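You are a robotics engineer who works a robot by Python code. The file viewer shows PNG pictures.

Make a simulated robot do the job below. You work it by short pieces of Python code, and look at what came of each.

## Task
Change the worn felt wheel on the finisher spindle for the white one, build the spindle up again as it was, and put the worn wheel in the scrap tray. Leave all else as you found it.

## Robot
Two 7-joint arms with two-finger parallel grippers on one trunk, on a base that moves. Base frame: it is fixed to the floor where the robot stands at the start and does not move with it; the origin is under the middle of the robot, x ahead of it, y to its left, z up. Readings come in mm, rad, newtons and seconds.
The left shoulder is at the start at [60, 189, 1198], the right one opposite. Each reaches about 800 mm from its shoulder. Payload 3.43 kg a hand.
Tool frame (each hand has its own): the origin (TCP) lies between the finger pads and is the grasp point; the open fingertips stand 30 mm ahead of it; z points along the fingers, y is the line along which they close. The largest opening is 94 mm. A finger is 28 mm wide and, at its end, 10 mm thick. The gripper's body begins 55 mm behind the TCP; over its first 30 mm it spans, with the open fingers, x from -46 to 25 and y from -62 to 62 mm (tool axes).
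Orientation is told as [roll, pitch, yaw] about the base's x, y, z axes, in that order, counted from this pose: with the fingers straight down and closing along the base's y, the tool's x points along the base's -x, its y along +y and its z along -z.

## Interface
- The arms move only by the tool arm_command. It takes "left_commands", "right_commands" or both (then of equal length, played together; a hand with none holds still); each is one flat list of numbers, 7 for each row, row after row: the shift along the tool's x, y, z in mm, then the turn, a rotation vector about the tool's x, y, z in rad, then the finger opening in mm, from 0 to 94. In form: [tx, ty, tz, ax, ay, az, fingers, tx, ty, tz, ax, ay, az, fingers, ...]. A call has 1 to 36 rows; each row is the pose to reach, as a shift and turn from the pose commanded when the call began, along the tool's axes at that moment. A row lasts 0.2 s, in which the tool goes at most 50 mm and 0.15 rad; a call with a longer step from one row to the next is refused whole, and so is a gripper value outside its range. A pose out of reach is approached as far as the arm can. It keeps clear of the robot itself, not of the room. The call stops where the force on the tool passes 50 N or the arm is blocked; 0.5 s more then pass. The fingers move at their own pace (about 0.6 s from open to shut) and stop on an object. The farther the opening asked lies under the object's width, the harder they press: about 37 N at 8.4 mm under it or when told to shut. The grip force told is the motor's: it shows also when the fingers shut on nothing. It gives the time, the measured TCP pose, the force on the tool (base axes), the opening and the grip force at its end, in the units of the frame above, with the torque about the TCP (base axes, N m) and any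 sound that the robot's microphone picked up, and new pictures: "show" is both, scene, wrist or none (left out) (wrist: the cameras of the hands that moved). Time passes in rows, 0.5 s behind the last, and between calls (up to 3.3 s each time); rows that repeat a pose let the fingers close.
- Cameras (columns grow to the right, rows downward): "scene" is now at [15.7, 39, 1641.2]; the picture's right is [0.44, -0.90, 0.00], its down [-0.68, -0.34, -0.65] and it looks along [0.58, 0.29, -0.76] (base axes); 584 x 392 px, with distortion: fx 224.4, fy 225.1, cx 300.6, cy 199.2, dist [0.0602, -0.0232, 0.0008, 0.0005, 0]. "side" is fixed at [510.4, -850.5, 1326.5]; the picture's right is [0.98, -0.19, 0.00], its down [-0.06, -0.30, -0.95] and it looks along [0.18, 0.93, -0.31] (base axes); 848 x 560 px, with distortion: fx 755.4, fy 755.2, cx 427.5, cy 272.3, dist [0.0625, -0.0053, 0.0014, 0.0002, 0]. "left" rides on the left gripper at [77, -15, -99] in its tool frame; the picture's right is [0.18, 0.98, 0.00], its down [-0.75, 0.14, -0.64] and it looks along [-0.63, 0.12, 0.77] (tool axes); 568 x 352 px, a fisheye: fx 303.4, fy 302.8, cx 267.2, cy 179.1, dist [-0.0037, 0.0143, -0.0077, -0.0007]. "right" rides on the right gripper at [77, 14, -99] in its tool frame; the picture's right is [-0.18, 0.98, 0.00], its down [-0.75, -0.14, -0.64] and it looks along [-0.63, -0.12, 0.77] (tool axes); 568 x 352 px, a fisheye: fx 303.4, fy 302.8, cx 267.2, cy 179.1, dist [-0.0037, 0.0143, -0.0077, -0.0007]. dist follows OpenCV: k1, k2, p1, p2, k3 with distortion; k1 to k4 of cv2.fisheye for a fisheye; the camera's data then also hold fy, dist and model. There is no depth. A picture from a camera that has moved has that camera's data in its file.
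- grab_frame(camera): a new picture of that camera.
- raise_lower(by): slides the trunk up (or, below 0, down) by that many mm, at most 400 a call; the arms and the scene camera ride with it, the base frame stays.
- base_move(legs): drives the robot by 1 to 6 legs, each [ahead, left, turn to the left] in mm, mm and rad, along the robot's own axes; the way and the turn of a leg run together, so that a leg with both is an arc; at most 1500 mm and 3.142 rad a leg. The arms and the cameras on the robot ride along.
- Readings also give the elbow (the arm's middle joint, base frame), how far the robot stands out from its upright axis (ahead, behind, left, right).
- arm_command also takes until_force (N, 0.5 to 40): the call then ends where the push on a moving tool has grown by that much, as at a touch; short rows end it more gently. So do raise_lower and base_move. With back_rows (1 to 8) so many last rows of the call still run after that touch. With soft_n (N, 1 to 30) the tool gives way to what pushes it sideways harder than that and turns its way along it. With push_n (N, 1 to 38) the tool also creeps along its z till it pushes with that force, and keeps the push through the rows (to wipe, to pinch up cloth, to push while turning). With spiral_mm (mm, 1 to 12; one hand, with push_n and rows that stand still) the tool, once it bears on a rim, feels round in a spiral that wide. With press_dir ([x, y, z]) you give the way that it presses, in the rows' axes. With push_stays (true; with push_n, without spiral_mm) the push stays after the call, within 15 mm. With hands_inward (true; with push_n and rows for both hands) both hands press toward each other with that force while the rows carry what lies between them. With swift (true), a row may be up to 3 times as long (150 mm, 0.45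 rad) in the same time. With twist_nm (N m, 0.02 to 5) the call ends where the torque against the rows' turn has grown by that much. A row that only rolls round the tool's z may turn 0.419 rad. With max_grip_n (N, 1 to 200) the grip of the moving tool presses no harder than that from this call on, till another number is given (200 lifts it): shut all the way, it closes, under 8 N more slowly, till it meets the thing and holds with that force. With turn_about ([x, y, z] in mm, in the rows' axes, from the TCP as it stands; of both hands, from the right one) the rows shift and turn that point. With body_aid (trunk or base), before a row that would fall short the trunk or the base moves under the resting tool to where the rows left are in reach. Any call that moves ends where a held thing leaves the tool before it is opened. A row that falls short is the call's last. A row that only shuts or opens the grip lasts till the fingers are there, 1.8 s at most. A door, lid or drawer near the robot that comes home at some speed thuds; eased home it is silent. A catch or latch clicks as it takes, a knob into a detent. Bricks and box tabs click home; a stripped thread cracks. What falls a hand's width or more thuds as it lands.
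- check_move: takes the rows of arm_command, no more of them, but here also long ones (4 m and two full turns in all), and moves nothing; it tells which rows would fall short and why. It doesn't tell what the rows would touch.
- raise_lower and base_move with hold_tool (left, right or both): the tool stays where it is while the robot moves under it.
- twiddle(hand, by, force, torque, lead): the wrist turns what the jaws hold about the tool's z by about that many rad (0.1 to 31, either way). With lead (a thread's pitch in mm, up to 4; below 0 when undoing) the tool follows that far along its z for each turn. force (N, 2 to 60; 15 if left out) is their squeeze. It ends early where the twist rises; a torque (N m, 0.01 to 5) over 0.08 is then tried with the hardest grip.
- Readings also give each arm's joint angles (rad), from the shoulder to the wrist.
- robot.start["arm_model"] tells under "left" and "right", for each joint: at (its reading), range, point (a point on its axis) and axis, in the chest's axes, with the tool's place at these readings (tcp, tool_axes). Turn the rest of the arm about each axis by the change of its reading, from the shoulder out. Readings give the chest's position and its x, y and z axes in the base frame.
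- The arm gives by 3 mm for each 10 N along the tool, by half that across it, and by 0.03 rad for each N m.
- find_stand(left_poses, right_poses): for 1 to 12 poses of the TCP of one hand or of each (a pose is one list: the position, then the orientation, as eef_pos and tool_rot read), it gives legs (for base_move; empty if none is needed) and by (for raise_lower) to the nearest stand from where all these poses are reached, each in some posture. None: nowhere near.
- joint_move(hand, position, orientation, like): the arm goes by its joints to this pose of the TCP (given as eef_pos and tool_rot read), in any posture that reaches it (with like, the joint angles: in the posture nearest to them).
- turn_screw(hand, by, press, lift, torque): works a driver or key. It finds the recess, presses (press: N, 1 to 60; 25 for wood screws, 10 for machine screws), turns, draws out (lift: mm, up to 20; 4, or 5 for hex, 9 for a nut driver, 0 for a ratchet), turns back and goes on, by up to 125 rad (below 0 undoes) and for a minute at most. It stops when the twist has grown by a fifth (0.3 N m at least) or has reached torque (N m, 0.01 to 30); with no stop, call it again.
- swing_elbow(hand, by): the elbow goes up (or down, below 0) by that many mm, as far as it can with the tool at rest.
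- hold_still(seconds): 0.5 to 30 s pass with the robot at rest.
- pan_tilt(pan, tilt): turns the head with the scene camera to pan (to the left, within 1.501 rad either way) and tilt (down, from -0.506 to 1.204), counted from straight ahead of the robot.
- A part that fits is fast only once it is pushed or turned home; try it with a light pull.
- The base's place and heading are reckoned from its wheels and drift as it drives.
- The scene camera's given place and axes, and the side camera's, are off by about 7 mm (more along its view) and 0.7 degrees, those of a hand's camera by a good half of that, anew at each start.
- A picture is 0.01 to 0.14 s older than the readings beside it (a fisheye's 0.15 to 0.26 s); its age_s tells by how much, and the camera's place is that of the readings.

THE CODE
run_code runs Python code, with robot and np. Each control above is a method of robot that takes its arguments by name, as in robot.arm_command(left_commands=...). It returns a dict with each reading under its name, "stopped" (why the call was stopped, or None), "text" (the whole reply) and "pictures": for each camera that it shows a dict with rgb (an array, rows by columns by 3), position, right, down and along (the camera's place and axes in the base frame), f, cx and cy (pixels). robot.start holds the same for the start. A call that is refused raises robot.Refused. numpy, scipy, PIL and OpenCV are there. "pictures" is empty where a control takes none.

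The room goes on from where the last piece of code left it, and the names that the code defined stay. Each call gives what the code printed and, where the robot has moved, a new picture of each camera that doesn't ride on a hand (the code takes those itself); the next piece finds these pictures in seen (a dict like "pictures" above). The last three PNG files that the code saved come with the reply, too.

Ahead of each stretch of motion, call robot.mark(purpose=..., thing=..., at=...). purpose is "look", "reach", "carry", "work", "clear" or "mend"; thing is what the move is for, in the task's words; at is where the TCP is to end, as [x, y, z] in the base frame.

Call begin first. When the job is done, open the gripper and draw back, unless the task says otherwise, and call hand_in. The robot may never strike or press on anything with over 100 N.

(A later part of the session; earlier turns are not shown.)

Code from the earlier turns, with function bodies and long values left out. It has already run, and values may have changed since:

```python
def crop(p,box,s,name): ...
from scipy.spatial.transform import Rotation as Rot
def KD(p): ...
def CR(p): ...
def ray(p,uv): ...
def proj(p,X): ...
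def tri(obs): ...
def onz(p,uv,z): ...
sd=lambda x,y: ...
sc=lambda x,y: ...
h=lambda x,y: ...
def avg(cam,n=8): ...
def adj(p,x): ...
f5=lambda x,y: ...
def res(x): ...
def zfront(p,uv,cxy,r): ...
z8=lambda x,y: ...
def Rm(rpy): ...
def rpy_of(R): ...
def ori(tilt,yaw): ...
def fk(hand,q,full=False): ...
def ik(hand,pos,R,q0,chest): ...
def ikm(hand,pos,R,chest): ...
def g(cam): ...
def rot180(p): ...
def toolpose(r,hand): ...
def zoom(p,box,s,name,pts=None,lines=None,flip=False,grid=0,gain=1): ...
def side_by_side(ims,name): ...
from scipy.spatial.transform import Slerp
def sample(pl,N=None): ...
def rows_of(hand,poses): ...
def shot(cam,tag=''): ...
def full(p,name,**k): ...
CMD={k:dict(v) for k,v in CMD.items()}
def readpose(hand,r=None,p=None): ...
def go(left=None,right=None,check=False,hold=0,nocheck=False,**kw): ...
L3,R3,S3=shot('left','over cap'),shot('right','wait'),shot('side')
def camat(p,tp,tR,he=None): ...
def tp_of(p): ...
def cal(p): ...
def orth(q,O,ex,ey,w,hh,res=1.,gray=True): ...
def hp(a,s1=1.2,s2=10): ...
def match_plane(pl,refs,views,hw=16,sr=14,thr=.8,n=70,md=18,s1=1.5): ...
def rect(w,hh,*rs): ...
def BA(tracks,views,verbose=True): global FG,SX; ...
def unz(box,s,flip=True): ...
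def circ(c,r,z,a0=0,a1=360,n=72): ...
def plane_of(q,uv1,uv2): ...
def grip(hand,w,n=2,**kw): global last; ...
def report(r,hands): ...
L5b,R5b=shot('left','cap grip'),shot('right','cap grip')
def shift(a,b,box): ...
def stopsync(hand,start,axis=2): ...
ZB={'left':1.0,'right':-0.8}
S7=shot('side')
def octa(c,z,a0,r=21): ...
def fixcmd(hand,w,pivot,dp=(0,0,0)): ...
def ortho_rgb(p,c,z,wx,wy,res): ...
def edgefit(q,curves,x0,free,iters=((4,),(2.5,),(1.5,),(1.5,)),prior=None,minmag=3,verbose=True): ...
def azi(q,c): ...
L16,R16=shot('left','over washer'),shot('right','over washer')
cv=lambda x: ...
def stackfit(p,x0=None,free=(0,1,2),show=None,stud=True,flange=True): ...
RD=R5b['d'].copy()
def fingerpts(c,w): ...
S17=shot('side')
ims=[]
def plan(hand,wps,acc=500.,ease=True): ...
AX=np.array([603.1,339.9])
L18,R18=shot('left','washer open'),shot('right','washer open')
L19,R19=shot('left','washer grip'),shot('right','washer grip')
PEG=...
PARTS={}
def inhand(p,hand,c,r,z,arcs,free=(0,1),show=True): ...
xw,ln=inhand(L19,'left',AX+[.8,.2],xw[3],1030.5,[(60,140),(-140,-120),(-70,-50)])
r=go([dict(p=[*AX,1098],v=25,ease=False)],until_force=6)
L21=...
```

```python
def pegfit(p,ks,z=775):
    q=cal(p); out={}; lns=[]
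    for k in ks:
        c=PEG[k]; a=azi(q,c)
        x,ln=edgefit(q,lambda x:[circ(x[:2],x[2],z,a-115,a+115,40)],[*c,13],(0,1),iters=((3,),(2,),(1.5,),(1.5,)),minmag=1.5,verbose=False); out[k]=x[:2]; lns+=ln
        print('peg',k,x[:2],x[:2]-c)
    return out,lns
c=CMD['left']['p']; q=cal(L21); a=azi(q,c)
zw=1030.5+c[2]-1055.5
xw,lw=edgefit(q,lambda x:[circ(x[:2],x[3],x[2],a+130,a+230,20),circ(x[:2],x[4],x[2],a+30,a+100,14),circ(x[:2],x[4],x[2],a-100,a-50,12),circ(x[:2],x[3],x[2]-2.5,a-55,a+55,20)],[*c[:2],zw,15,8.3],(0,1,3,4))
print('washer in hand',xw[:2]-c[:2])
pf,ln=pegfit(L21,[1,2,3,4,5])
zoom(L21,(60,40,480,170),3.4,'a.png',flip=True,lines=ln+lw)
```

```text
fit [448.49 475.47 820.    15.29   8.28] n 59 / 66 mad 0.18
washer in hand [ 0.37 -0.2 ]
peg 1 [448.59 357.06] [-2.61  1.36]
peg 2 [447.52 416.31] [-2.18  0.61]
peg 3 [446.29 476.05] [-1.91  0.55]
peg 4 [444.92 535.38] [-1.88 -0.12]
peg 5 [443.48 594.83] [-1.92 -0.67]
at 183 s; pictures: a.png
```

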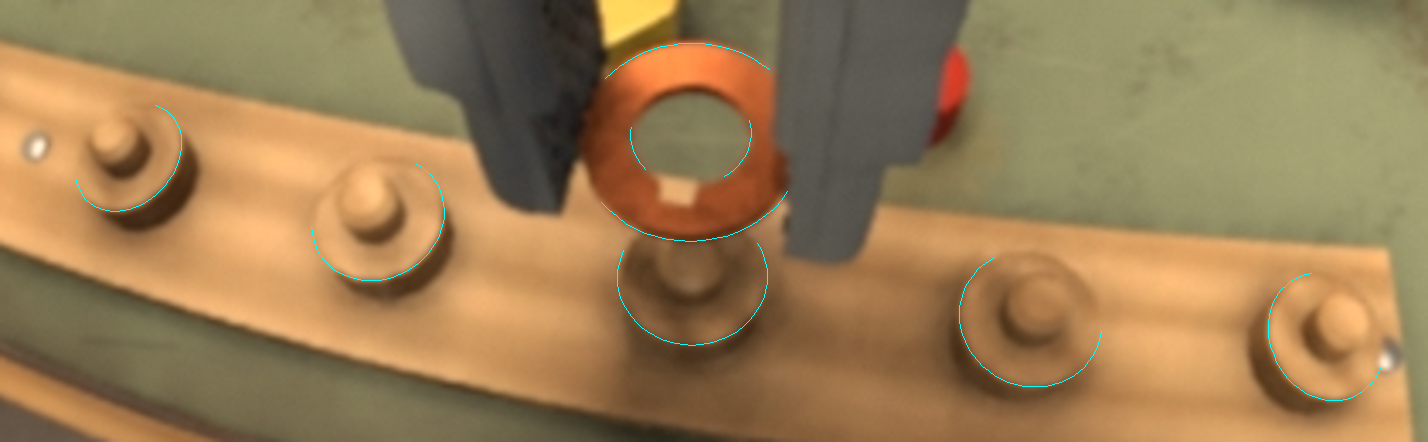

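```python
for k in range(1,6): PEG[k]=np.array([446.8,476.1])+(k-3)*np.array([-1.3,59.8])
PEG[6]=np.array([442.6,669.])
t=PEG[3]-[.3,-.2]
go([dict(p=[*t,825],v=100),dict(p=[*t,817],v=60,ease=False)])
r=go([dict(p=[*t,806],v=25),dict(p=[*t,796],v=12,ease=False)],until_force=2.5)
if r['stopped']: stopsync('left',None)
L22=shot('left','washer on peg'); zoom(L22,(205,60,345,200),6,'a.png',flip=True)
```

```text
left t=184.1 cmd [446.5 476.3 817. ] read-cmd [-0.5  1.3 -0.1] rot [-1.  1. -1.] F [ 0.1  0.1 -0.6] T [-0.01  0.01  0.01] w 29.3 gf 36.1
left t=185.6 cmd [446.5 476.3 796. ] read-cmd [0.2 0.1 7.8] rot [-1.  1. -1.] F [-0.3 -0.2  0.2] T [-0.01 -0.03 -0.02] w 29.3 gf 35.9
  STOP: stopped in row 5 (left hand): the force on the tool changed by as much as was asked; the commanded pose now lies on the row's line, as far along as the tool got | stopped in row 5 (left hand): the force on the tool changed by as much as was asked; the commanded pose now lies on the row's line, as far along as the tool got
  synced [446.5  476.3  804.46] [446.7 476.4 803.8] [446.44 477.48 803.13]
at 186 s; pictures: scene, side, a.png
```

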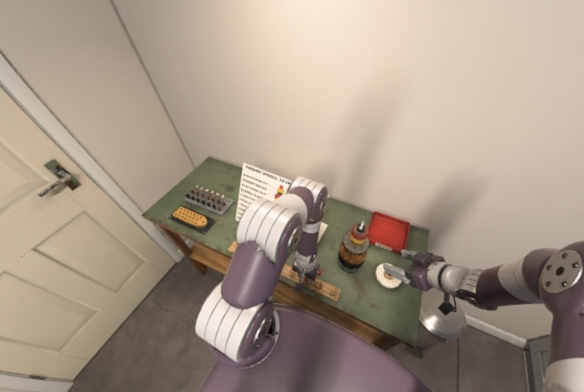

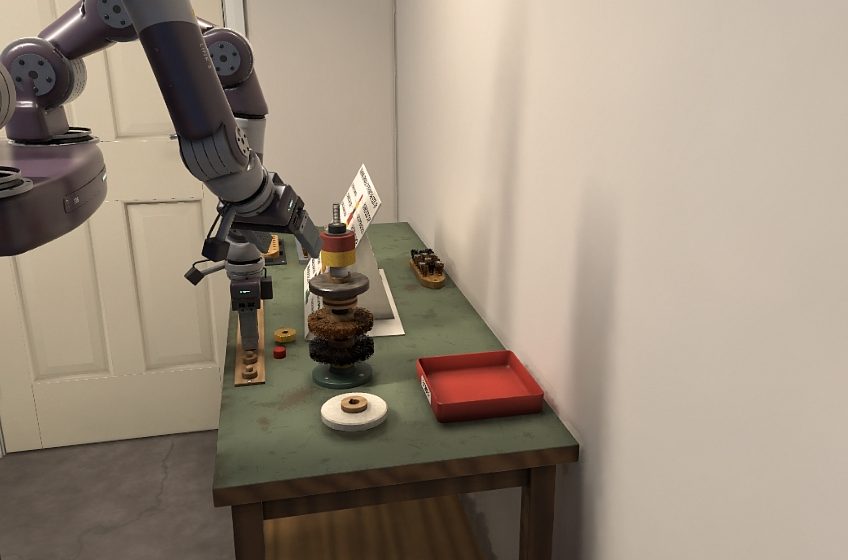

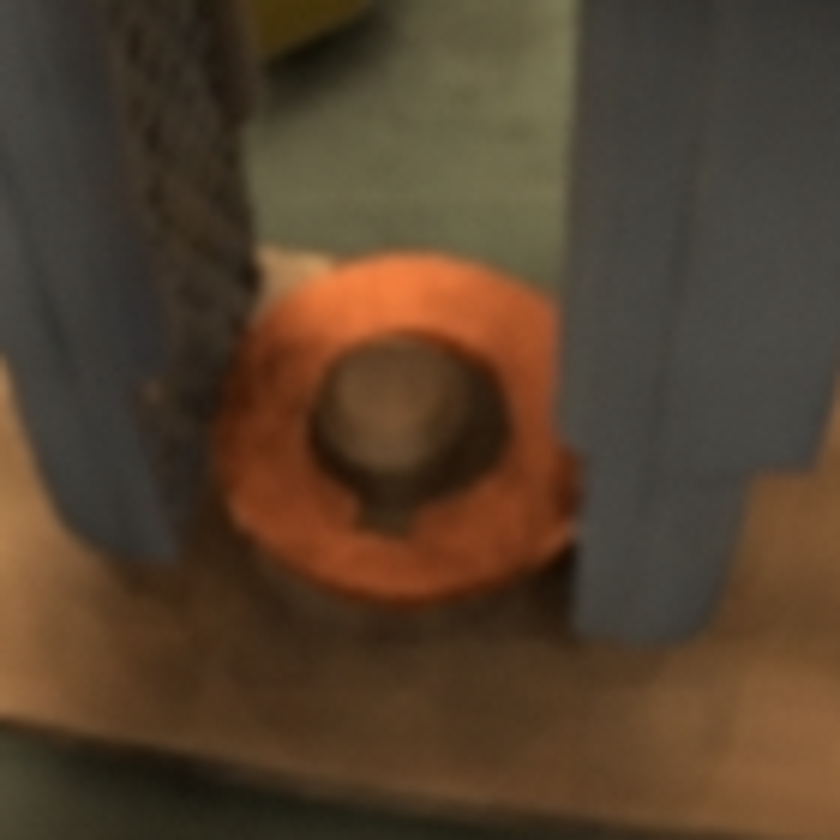

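```python
ZB['left']=0.; CMD['left']['p'][2]=803.5; L22['cmd']['left']=dict(CMD['left'])
pf,ln=pegfit(L22,[1,2,4,5],775)
q=cal(L22); pins=[proj(q,circ(PEG[k],5.7,z)) for k in(2,3,4) for z in(775,783)]
zoom(L22,(60,60,480,200),3.4,'a.png',flip=True,lines=ln+pins,gain=1.4)
S22=shot('side'); zoom(S22,(230,330,275,390),14,'b.png',gain=1.3)
```

```text
peg 1 [447.95 357.55] [-1.45  1.05]
peg 2 [447.19 417.37] [-0.91  1.07]
peg 4 [444.28 537.12] [-1.22  1.22]
peg 5 [443.07 596.38] [-1.13  0.68]
at 186 s; pictures: a.png, b.png
```

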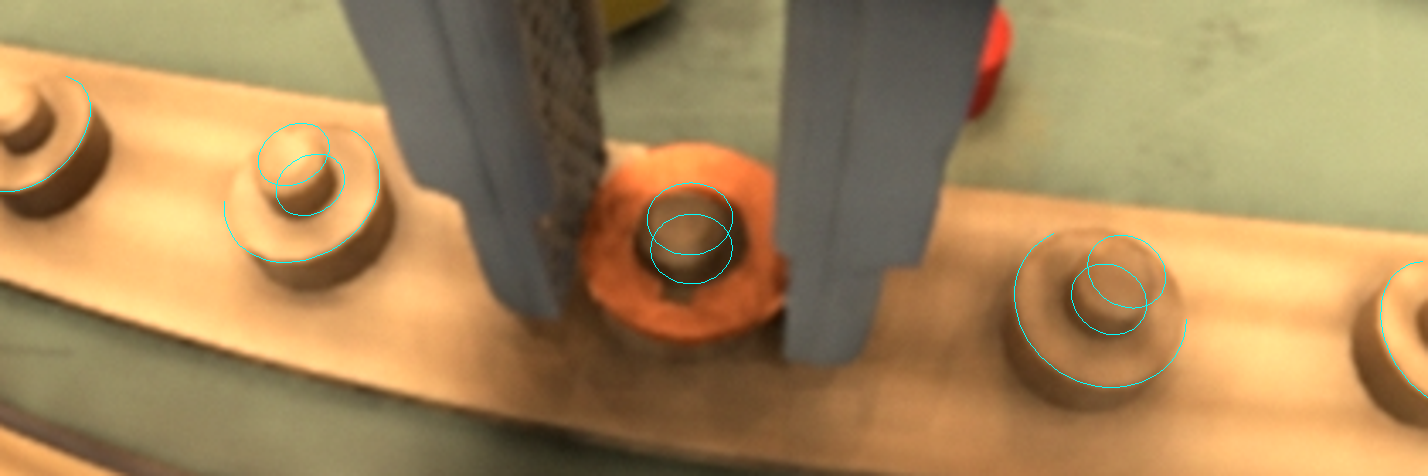

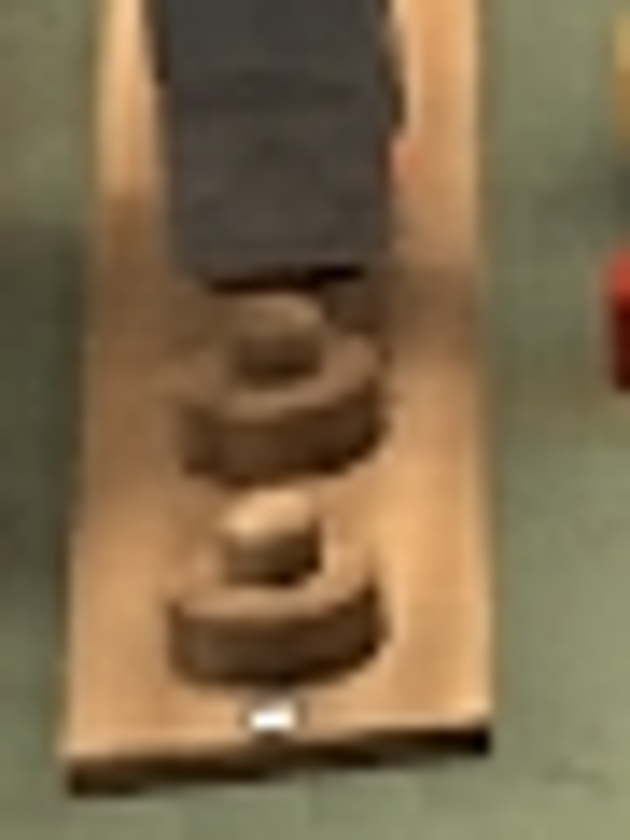

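```python
PARTS['washer'].update(put=dict(CMD['left']),putimg=L22)
for k in PEG: PEG[k]=PEG[k]+[-.7,.9]
def up_to_spindle(z,gopen,gmid=None):
    xy=CMD['left']['p'][:2]
    return go([dict(p=[*xy,CMD['left']['p'][2]+30],v=150),dict(p=[*xy,1125],b=90,v=240,g=gmid or gopen),dict(p=[*AX,1120],b=22,g=gopen),dict(p=[*AX,z+25],v=120),dict(p=[*AX,z],v=70)])
robot.mark(purpose='clear',thing='copper washer',at=[*CMD['left']['p'][:2],835])
grip('left',42,n=1)
L23=shot('left','washer released')
robot.mark(purpose='reach',thing='short spacer',at=[*AX,1049.5])
up_to_spindle(1049.5,42)
L24,R24=shot('left','spacer open'),shot('right','spacer open')
side_by_side([zoom(L23,(205,60,345,200),5,None,flip=True,gain=1.3),zoom(L24,(215,70,335,220),5,None,flip=True,gain=1.2)],'a.png')
q=cal(dict(R24,d=RD)); zoom(R24,(250,130,330,230),8,'b.png',flip=True,gain=1.3,pts=proj(q,fingerpts(CMD['left'],42)))
```

```text
left t=186.2 cmd [446.5 476.3 803.5] read-cmd [-0.3 -0.3  0.7] rot [-1.  1. -1.] F [0.1 0.9 0.1] T [0.   0.01 0.02] w 42.4 gf 0.0
left t=190.3 cmd [ 603.1  339.9 1049.5] read-cmd [-0.8  0.1  0.8] rot [ 0.  0. -2.] F [0.4 0.6 0.3] T [-0.02 -0.03  0.02] w 42.4 gf 0.0
at 190 s; pictures: scene, side, a.png, b.png
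```

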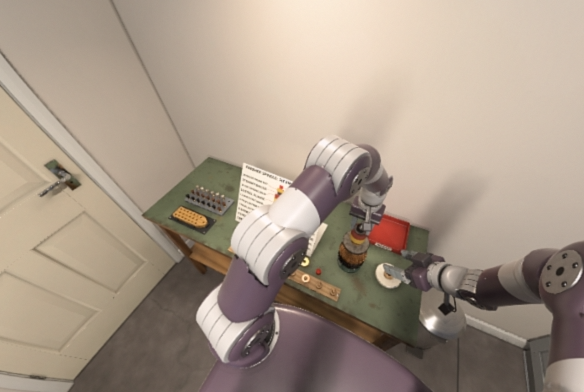

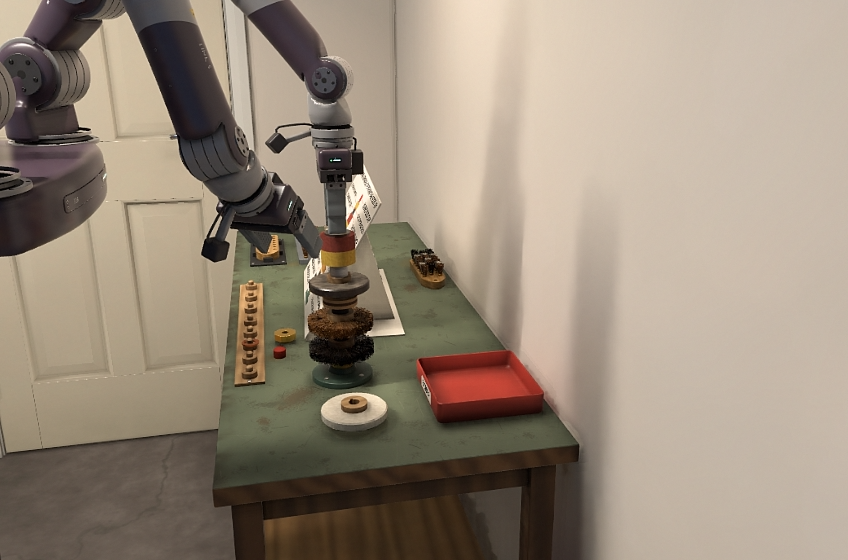

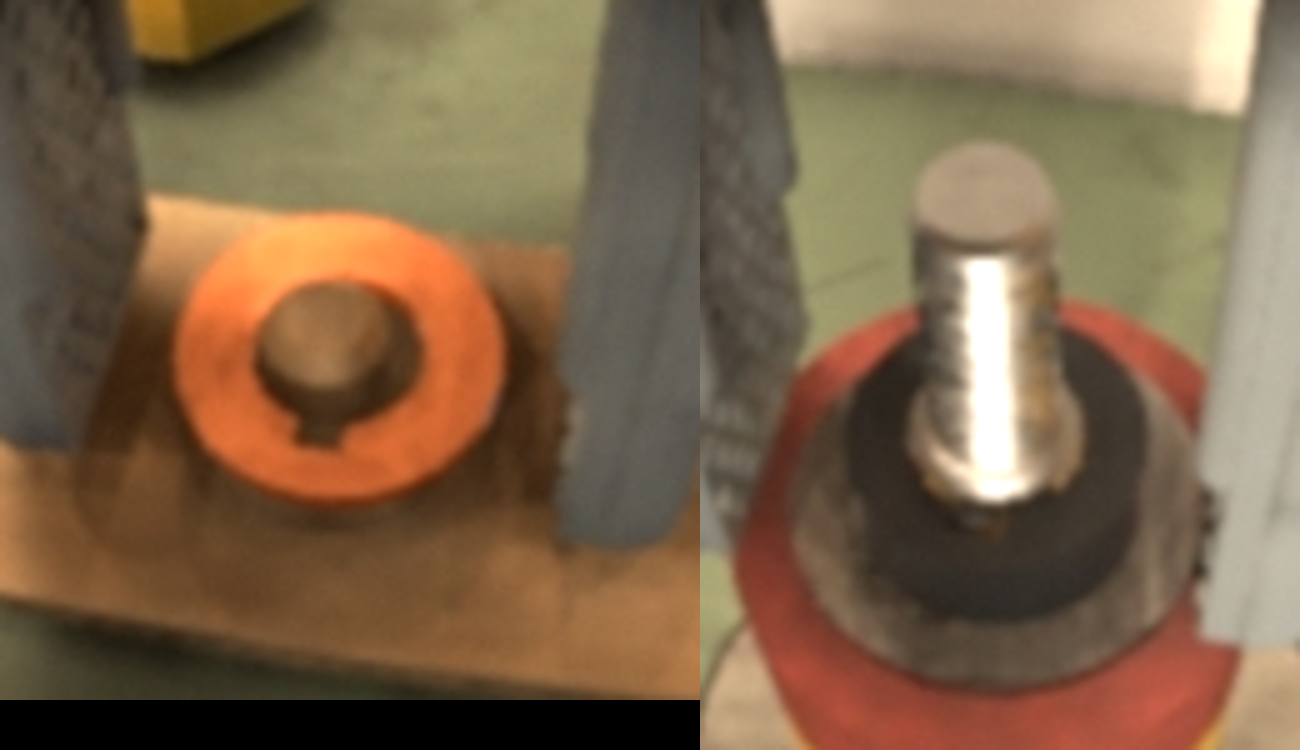

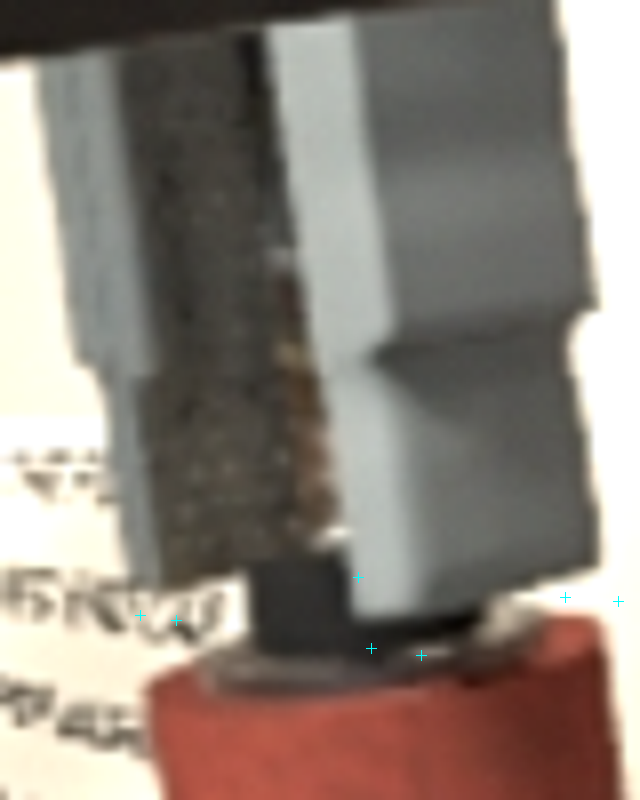

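```python
def tipfit(p,show=False):
    q=cal(dict(p,d=RD)); c=p['cmd']['left']; w=p['r']['left_gripper_width']
    def seg(a,b,n=10): return np.linspace(a,b,n)
    def cv(x):
        T=lambda A:c['p']+x[:3]+A@c['R'].T
        return [T(seg([13.6,w/2+9,30],[13.6,w/2+9,12])),T(seg([13.6,w/2+.6,30],[-2,w/2+.6,30])),T(seg([-13.6,-w/2-9,26],[-13.6,-w/2-9,10])),T(seg([-4,-w/2-7,30],[-13,-w/2-7,30]))]
    return q,cv
ims=[]
for p in(R5b,R19,R24):
    q=cal(dict(p,d=RD)); ims.append(zoom(p,(255,135,322,205),7.5,None,flip=True,gain=1.3,pts=proj(q,fingerpts(p['cmd']['left'],p['r']['left_gripper_width'])),lines=[proj(q,circ(AX,28,1014,150,330))]))
side_by_side(ims,'a.png')
S24=shot('side'); ims=[]
for p,box in((S17,(315,190,360,260)),(S24,(315,190,360,260))):
    q=cal(p); ims.append(zoom(p,box,12,None,pts=proj(q,fingerpts(p['cmd']['left'],p['r']['left_gripper_width'])[4:6]),gain=1.3))
side_by_side(ims,'b.png')
```

```text
at 190 s; pictures: a.png, b.png
```

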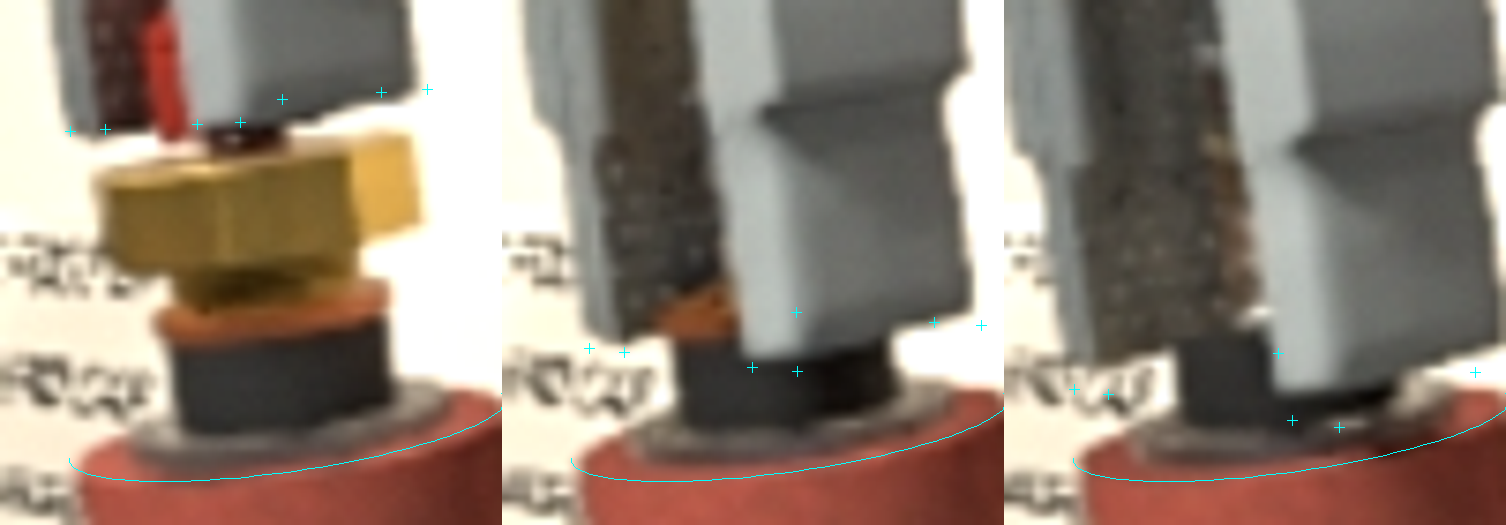

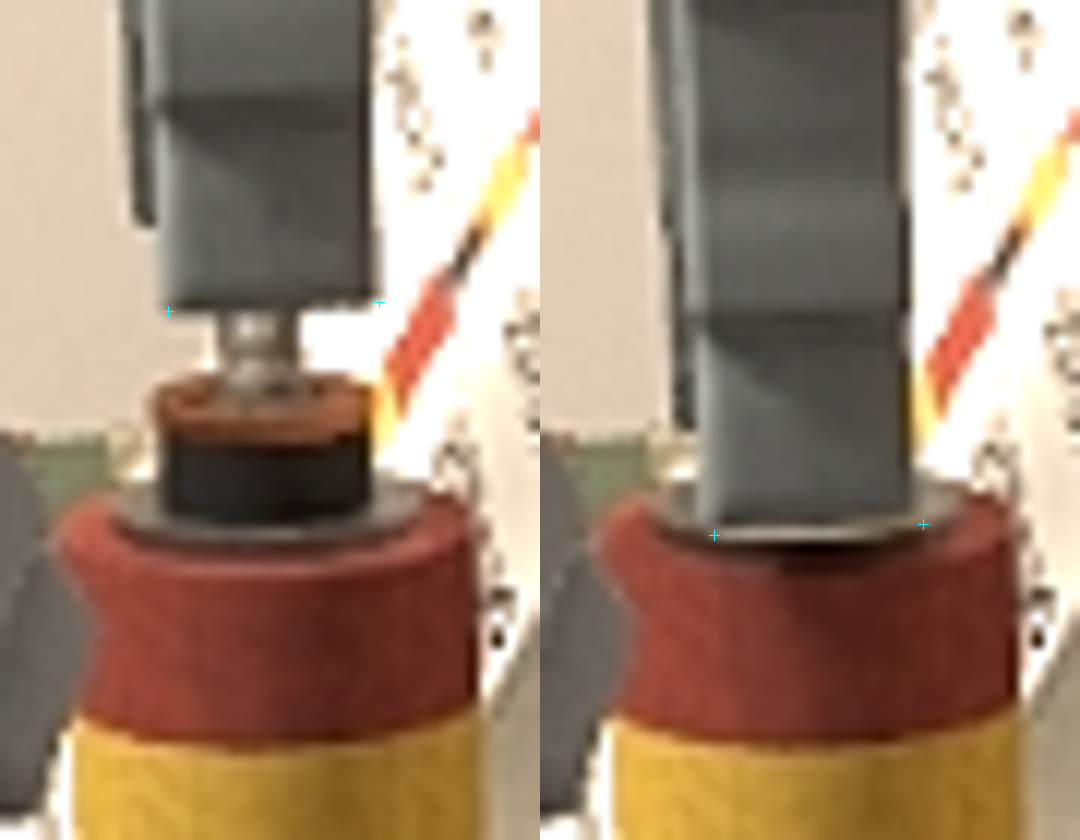

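```python
def rebase_z(dz):
    CMD['left']['p']=CMD['left']['p']+[0,0,dz]
rebase_z(2.0); PARTS['washer']['pick']['p']=PARTS['washer']['pick']['p']+[0,0,1.4]; PARTS['washer']['put']['p']=PARTS['washer']['put']['p']+[0,0,1.5]
grip('left',18)
L25,R25=shot('left','spacer grip'),shot('right','spacer grip')
PARTS['short']=dict(pick=dict(CMD['left']),img=L25)
robot.mark(purpose='carry',thing='short spacer',at=[*PEG[4],810])
r=go([dict(p=[*AX,1104],v=25,ease=False)],until_force=6)
if not r['stopped']:
    L26=shot('left','spacer up')
    t=PEG[4]-[1.2,-.1]
    go([dict(p=[*AX,1118],b=10,v=120),dict(p=[*t,1095],b=90,v=240),dict(p=[*t,850],v=240),dict(p=[*t,824],v=90)])
    L27=shot('left','spacer over peg')
    side_by_side([zoom(L25,(215,70,335,220),5,None,flip=True,gain=1.2),zoom(L26,(215,30,335,180),5,None,flip=True,gain=1.2)],'a.png')
    c=CMD['left']['p']; q=cal(L27); a=azi(q,c); zt=1028+c[2]-PARTS['short']['pick']['p'][2]
    xw,lw=edgefit(q,lambda x:[circ(x[:2],x[3],x[2],a+130,a+230,20),circ(x[:2],x[3],x[2]-11.5,a-55,a+55,20)],[c[0]+1,c[1],zt,14],(0,1,3))
    pf,ln=pegfit(L27,[2,5,6]); zoom(L27,(60,40,480,190),3.4,'b.png',flip=True,lines=ln+lw,gain=1.3)
```

```text
left t=191.1 cmd [ 603.1  339.9 1051.5] read-cmd [-1.   0.  -1.1] rot [ 0.  2. -2.] F [-0.2  1.1 -0.2] T [-0.02  0.02 -0.02] w 27.3 gf 33.6
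left t=193.7 cmd [ 603.1  339.9 1104. ] read-cmd [-2.  -0.1 -1. ] rot [ 0.  2. -2.] F [ 0.2  0.3 -0.3] T [ 0.    0.02 -0.01] w 27.3 gf 33.7
left t=197.8 cmd [443.6 536.9 824. ] read-cmd [ 0.6 -2.3 -2.1] rot [-1.  2. -2.] F [-0.7 -0.6 -0.5] T [ 0.01 -0.01  0.  ] w 27.3 gf 33.6
  fit [445.96 536.88 800.5   14.46] n 38 / 40 mad 0.13
peg 2 [448.5  417.55] [1.1  0.35]
peg 5 [444.37 599.51] [0.87 2.91]
peg 6 [442.88 672.02] [0.98 2.12]
at 198 s; pictures: scene, side, a.png, b.png
```

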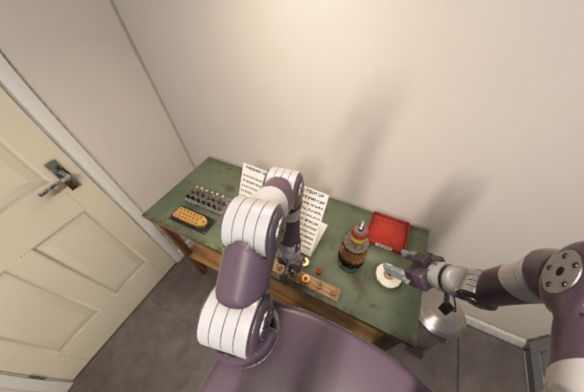

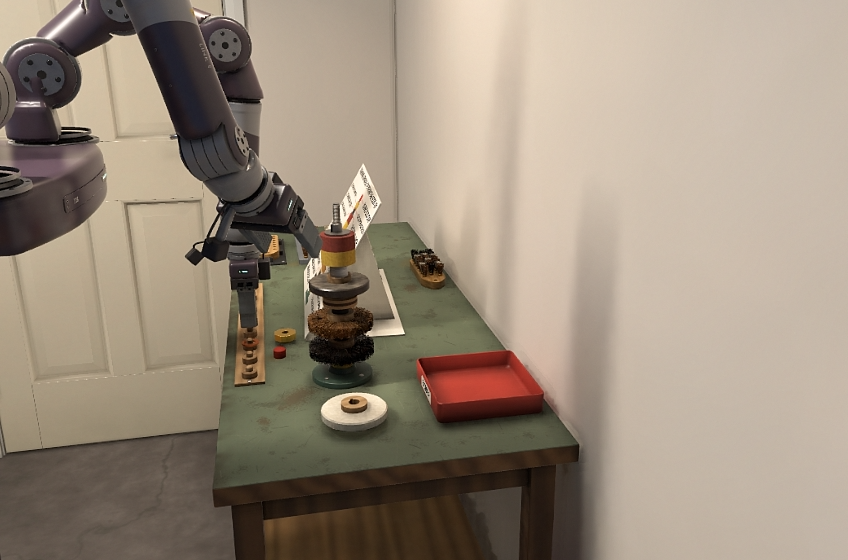

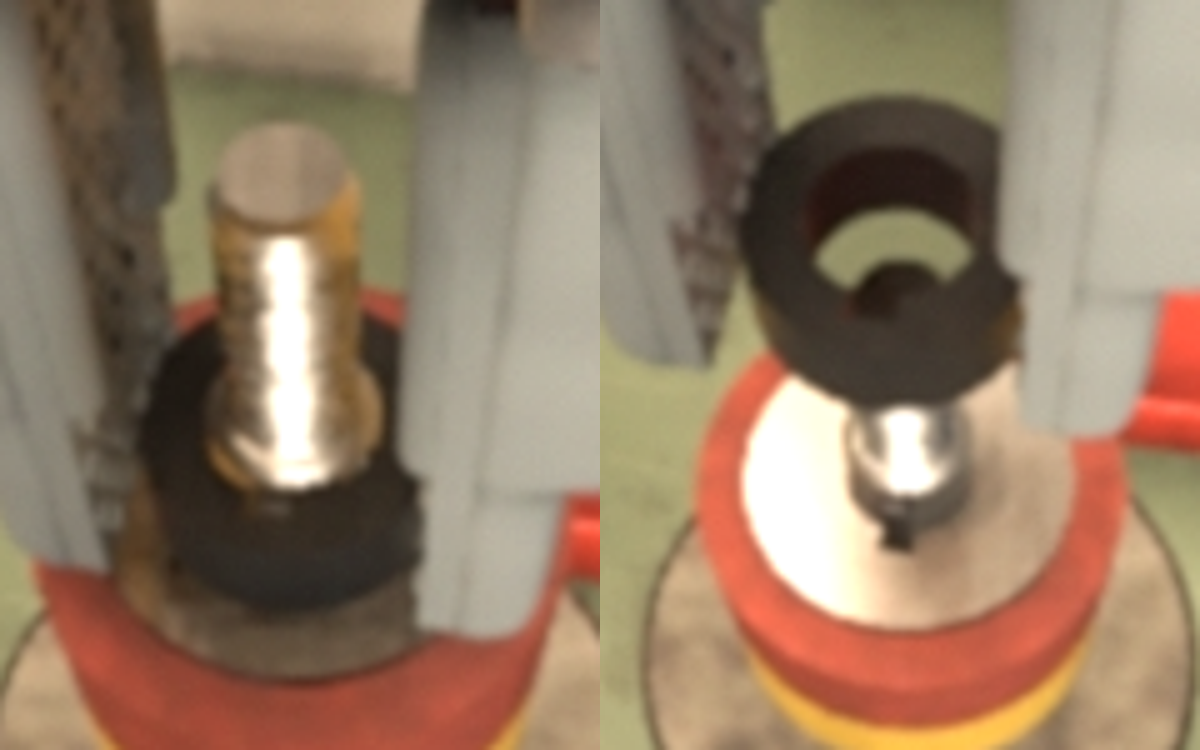

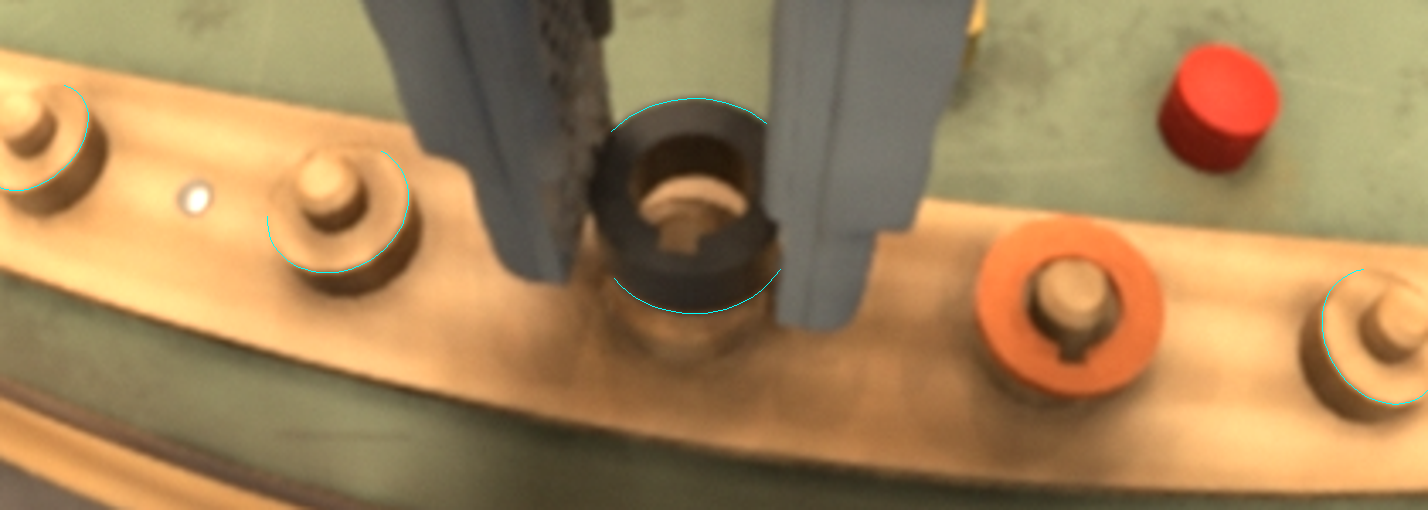

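```python
t=CMD['left']['p'][:2]+[-.8,1.5]
r=go([dict(p=[*t,820],v=25),dict(p=[*t,815],v=25),dict(p=[*t,805],v=12,ease=False)],until_force=2.5)
if r['stopped']: stopsync('left',None)
L28=shot('left','spacer on peg')
assert r['stopped'] and CMD['left']['p'][2]<814
PARTS['short'].update(put=dict(CMD['left']),putimg=L28)
robot.mark(purpose='clear',thing='short spacer',at=[*t,845])
grip('left',40,n=1)
L29=shot('left','spacer released')
robot.mark(purpose='reach',thing='upper steel flange',at=[604.2,340.2,1046])
AX=np.array([604.2,340.2])
up_to_spindle(1052,50)
L30,R30=shot('left','flange open'),shot('right','flange open')
side_by_side([zoom(L29,(205,60,345,200),5,None,flip=True,gain=1.3),zoom(L30,(200,70,350,220),5,None,flip=True,gain=1.1)],'a.png')
q=cal(dict(R30,d=RD)); zoom(R30,(250,130,330,230),8,'b.png',flip=True,gain=1.3,pts=proj(q,fingerpts(CMD['left'],50)))
```

```text
left t=199.4 cmd [442.8 538.4 805. ] read-cmd [-0.6 -1.5  3.7] rot [-1.  2. -2.] F [-0.1 -0.9 -0.6] T [-0.02  0.01 -0.02] w 27.3 gf 33.3
  STOP: stopped in row 5 (left hand): the force on the tool changed by as much as was asked; the commanded pose now lies on the row's line, as far along as the tool got | stopped in row 5 (left hand): the force on the tool changed by as much as was asked; the commanded pose now lies on the row's line, as far along as the tool got
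  synced [442.8  538.4  809.32] [442.2 536.9 808.7] [442.01 538.88 809.93]
left t=199.9 cmd [442.8  538.4  809.32] read-cmd [0.   0.5  0.08] rot [-1.  2. -2.] F [ 0.  -0.4 -1. ] T [ 0.03 -0.05  0.01] w 40.2 gf 0.1
left t=205.1 cmd [ 604.2  340.2 1052. ] read-cmd [ 1.4 -1.3  0.8] rot [-1.  2. -3.] F [ 0.  -0.5  0. ] T [ 0.    0.   -0.02] w 49.4 gf 0.0
at 205 s; pictures: scene, side, a.png, b.png
```

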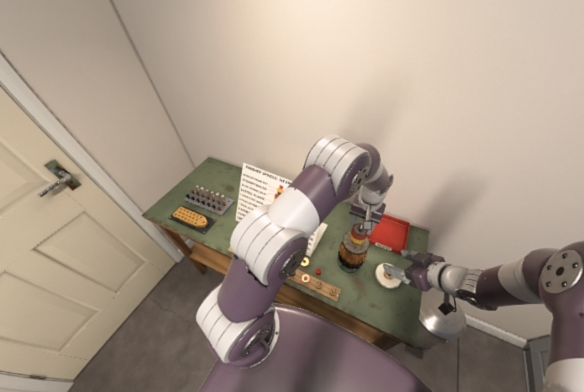

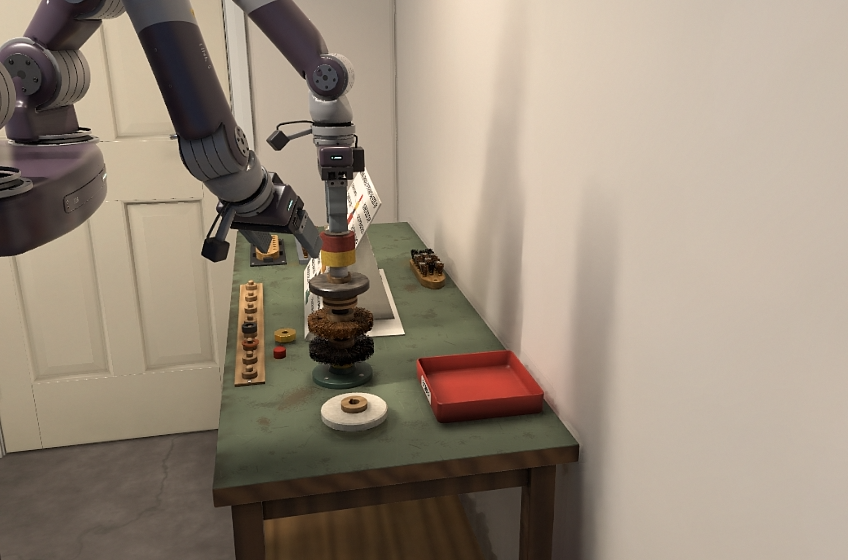

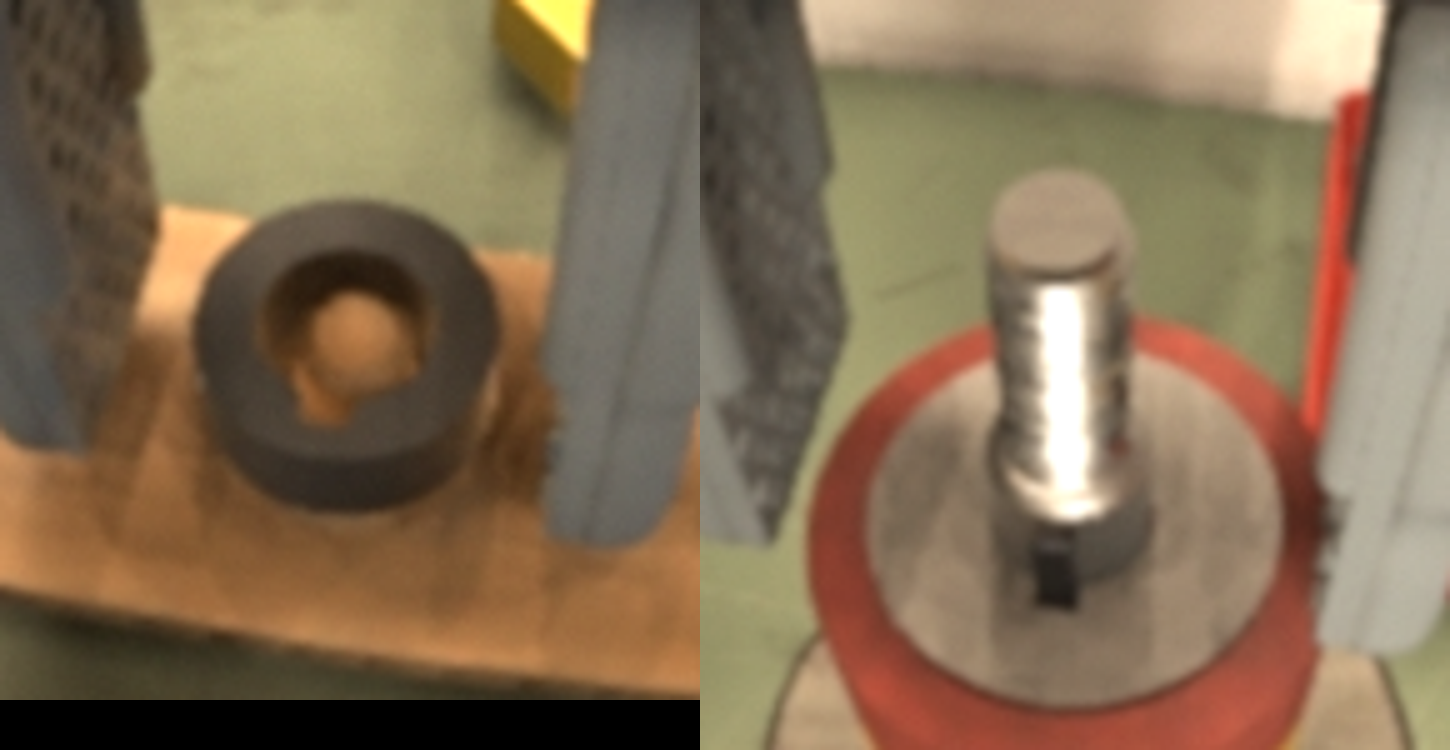

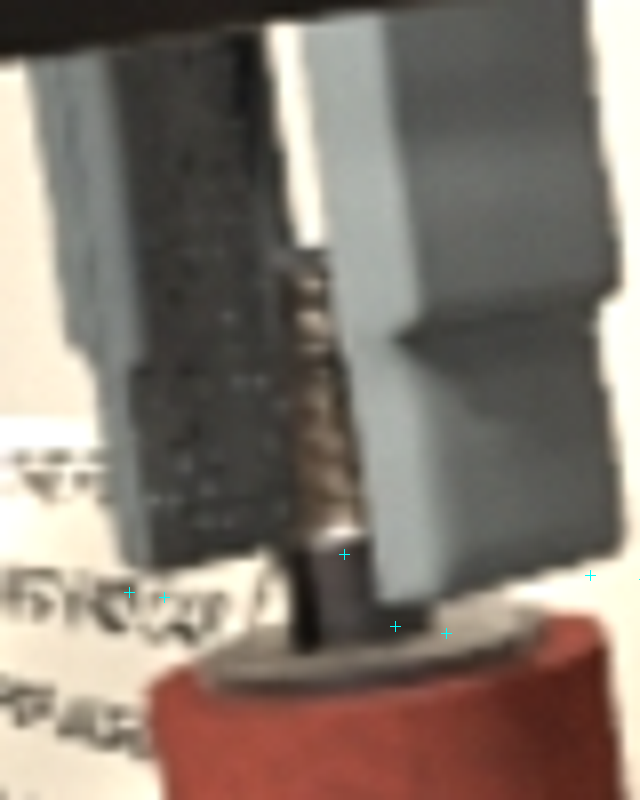

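```python
r=go([dict(p=[*AX,1048],v=15),dict(p=[*AX,1039],v=8,ease=False)],until_force=2.0)
if r['stopped']: stopsync('left',None)
R31=shot('right','flange touch')
assert r['stopped']
grip('left',30)
L32,R32=shot('left','flange grip'),shot('right','flange grip')
zoom(L32,(200,70,350,220),5,'a.png',flip=True,gain=1.1)
side_by_side([zoom(p,(250,130,330,230),8,None,flip=True,gain=1.3,pts=proj(cal(dict(p,d=RD)),fingerpts(CMD['left'],p['r']['left_gripper_width']))) for p in(R31,R32)],'b.png')
```

```text
left t=207.2 cmd [ 604.2  340.2 1039. ] read-cmd [-0.2 -0.9  5.5] rot [ 0.  2. -2.] F [-0.6  0.4  0.4] T [ 0.03 -0.01  0.02] w 49.4 gf 0.0
  STOP: stopped in row 7 (left hand): the force on the tool changed by as much as was asked; the commanded pose now lies on the row's line, as far along as the tool got | stopped in row 7 (left hand): the force on the tool changed by as much as was asked; the commanded pose now lies on the row's line, as far along as the tool got
  synced [ 604.2  340.2 1043.7] [ 604.   339.3 1044.5] [ 602.71  340.67 1042.89]
left t=207.9 cmd [ 604.2  340.2 1043.7] read-cmd [ 0.1 -0.7  0.9] rot [-2.  2. -2.] F [-1.8 -1.9  0.4] T [-0.01  0.01  0.03] w 40.1 gf 36.9
at 208 s; pictures: scene, side, a.png, b.png
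```

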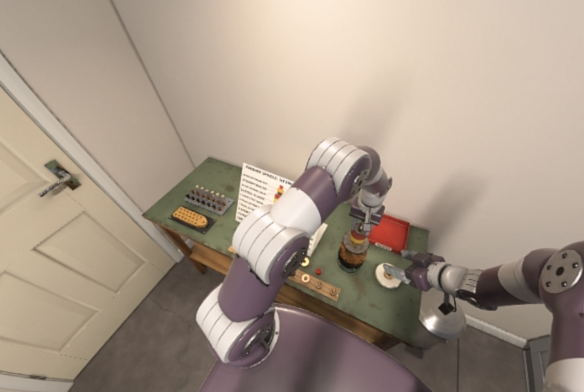

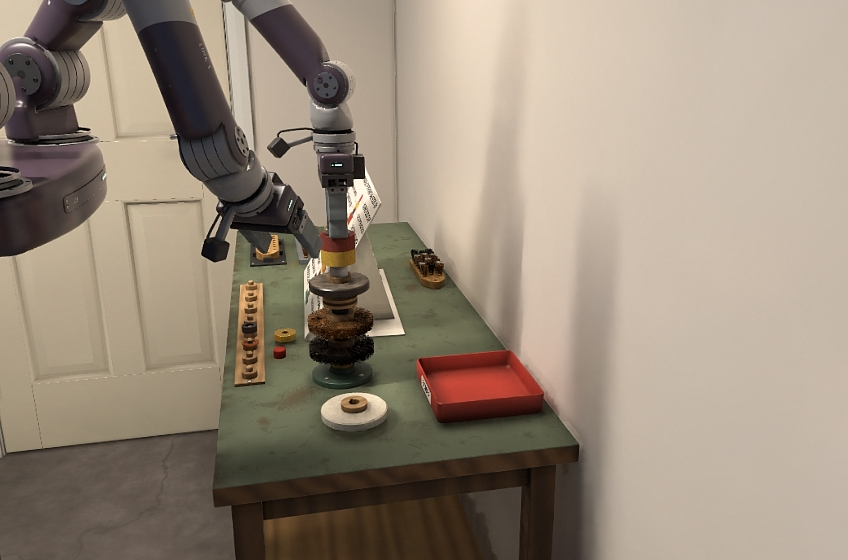

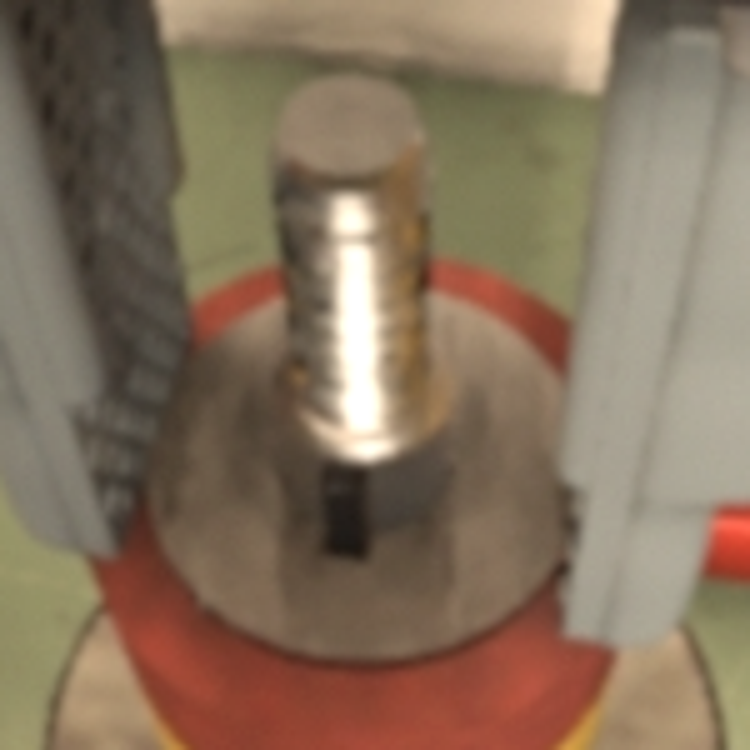

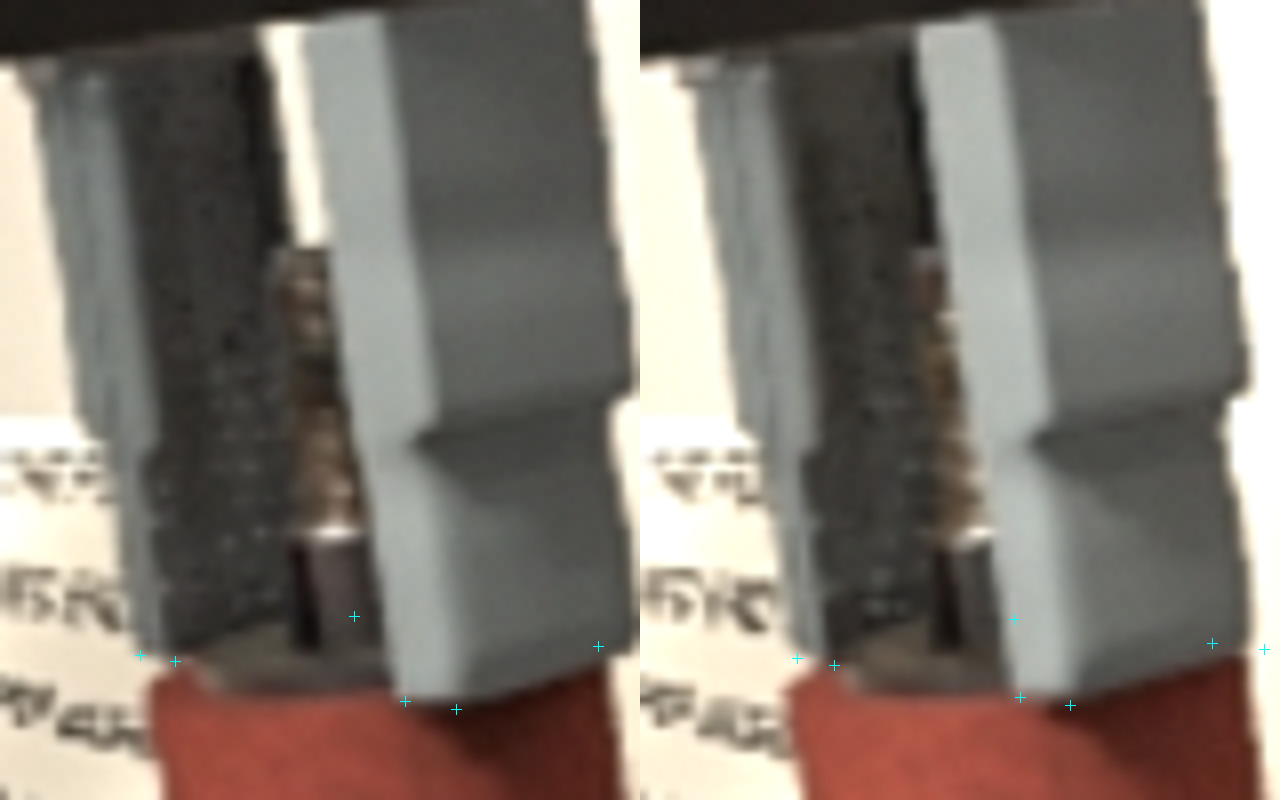

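```python
PARTS['fl16']=dict(pick=dict(CMD['left']),img=L32)
robot.mark(purpose='carry',thing='upper steel flange',at=[*PEG[5],805])
r=go([dict(p=[*(AX+[-.2,-.2]),1047],v=15),dict(p=[*(AX+[-.2,-.2]),1101],v=25,ease=False)],until_force=6)
if not r['stopped']:
    L33=shot('left','flange up'); PARTS['fl16']['up']=L33
    t=np.array([443.0,598.0])
    go([dict(p=[*AX,1115],b=10,v=120),dict(p=[*t,1095],b=90,v=240),dict(p=[*t,850],v=240),dict(p=[*t,822],v=90)])
    L34=shot('left','flange over peg')
    zoom(L33,(200,30,350,180),5,'a.png',flip=True,gain=1.0)
    c=CMD['left']['p']; q=cal(L34); a=azi(q,c); zt=1016.5+c[2]-PARTS['fl16']['pick']['p'][2]
    xw,lw=edgefit(q,lambda x:[circ(x[:2],x[3],x[2],a+130,a+230,20),circ(x[:2],x[3],x[2]-2.5,a-55,a+55,20)],[c[0],c[1],zt,20],(0,1,3))
    PEG[7]=PEG[6]+[-1.6,75]
    pf,ln=pegfit(L34,[2,6,7]); zoom(L34,(60,40,480,190),3.4,'b.png',flip=True,lines=ln+lw+[proj(q,circ(c,5.7,783))],gain=1.2)
```

```text
left t=210.7 cmd [ 604.  340. 1101.] read-cmd [ 0.2 -0.2 -1. ] rot [0. 0. 0.] F [-0.1 -1.2  0.4] T [-0.01  0.    0.03] w 40.1 gf 37.1
left t=215.4 cmd [443. 598. 822.] read-cmd [-0.7 -1.3 -3. ] rot [-2.  0.  0.] F [-0.4  0.5 -0.8] T [ 0.01  0.01 -0.02] w 40.1 gf 37.4
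  fit [443.81 598.17 794.8   20.51] n 38 / 40 mad 0.17
peg 2 [449.43 414.71] [ 2.03 -2.49]
peg 6 [444.37 671.43] [2.47 1.53]
peg 7 [442.48 746.72] [2.18 1.82]
at 215 s; pictures: scene, side, a.png, b.png
```

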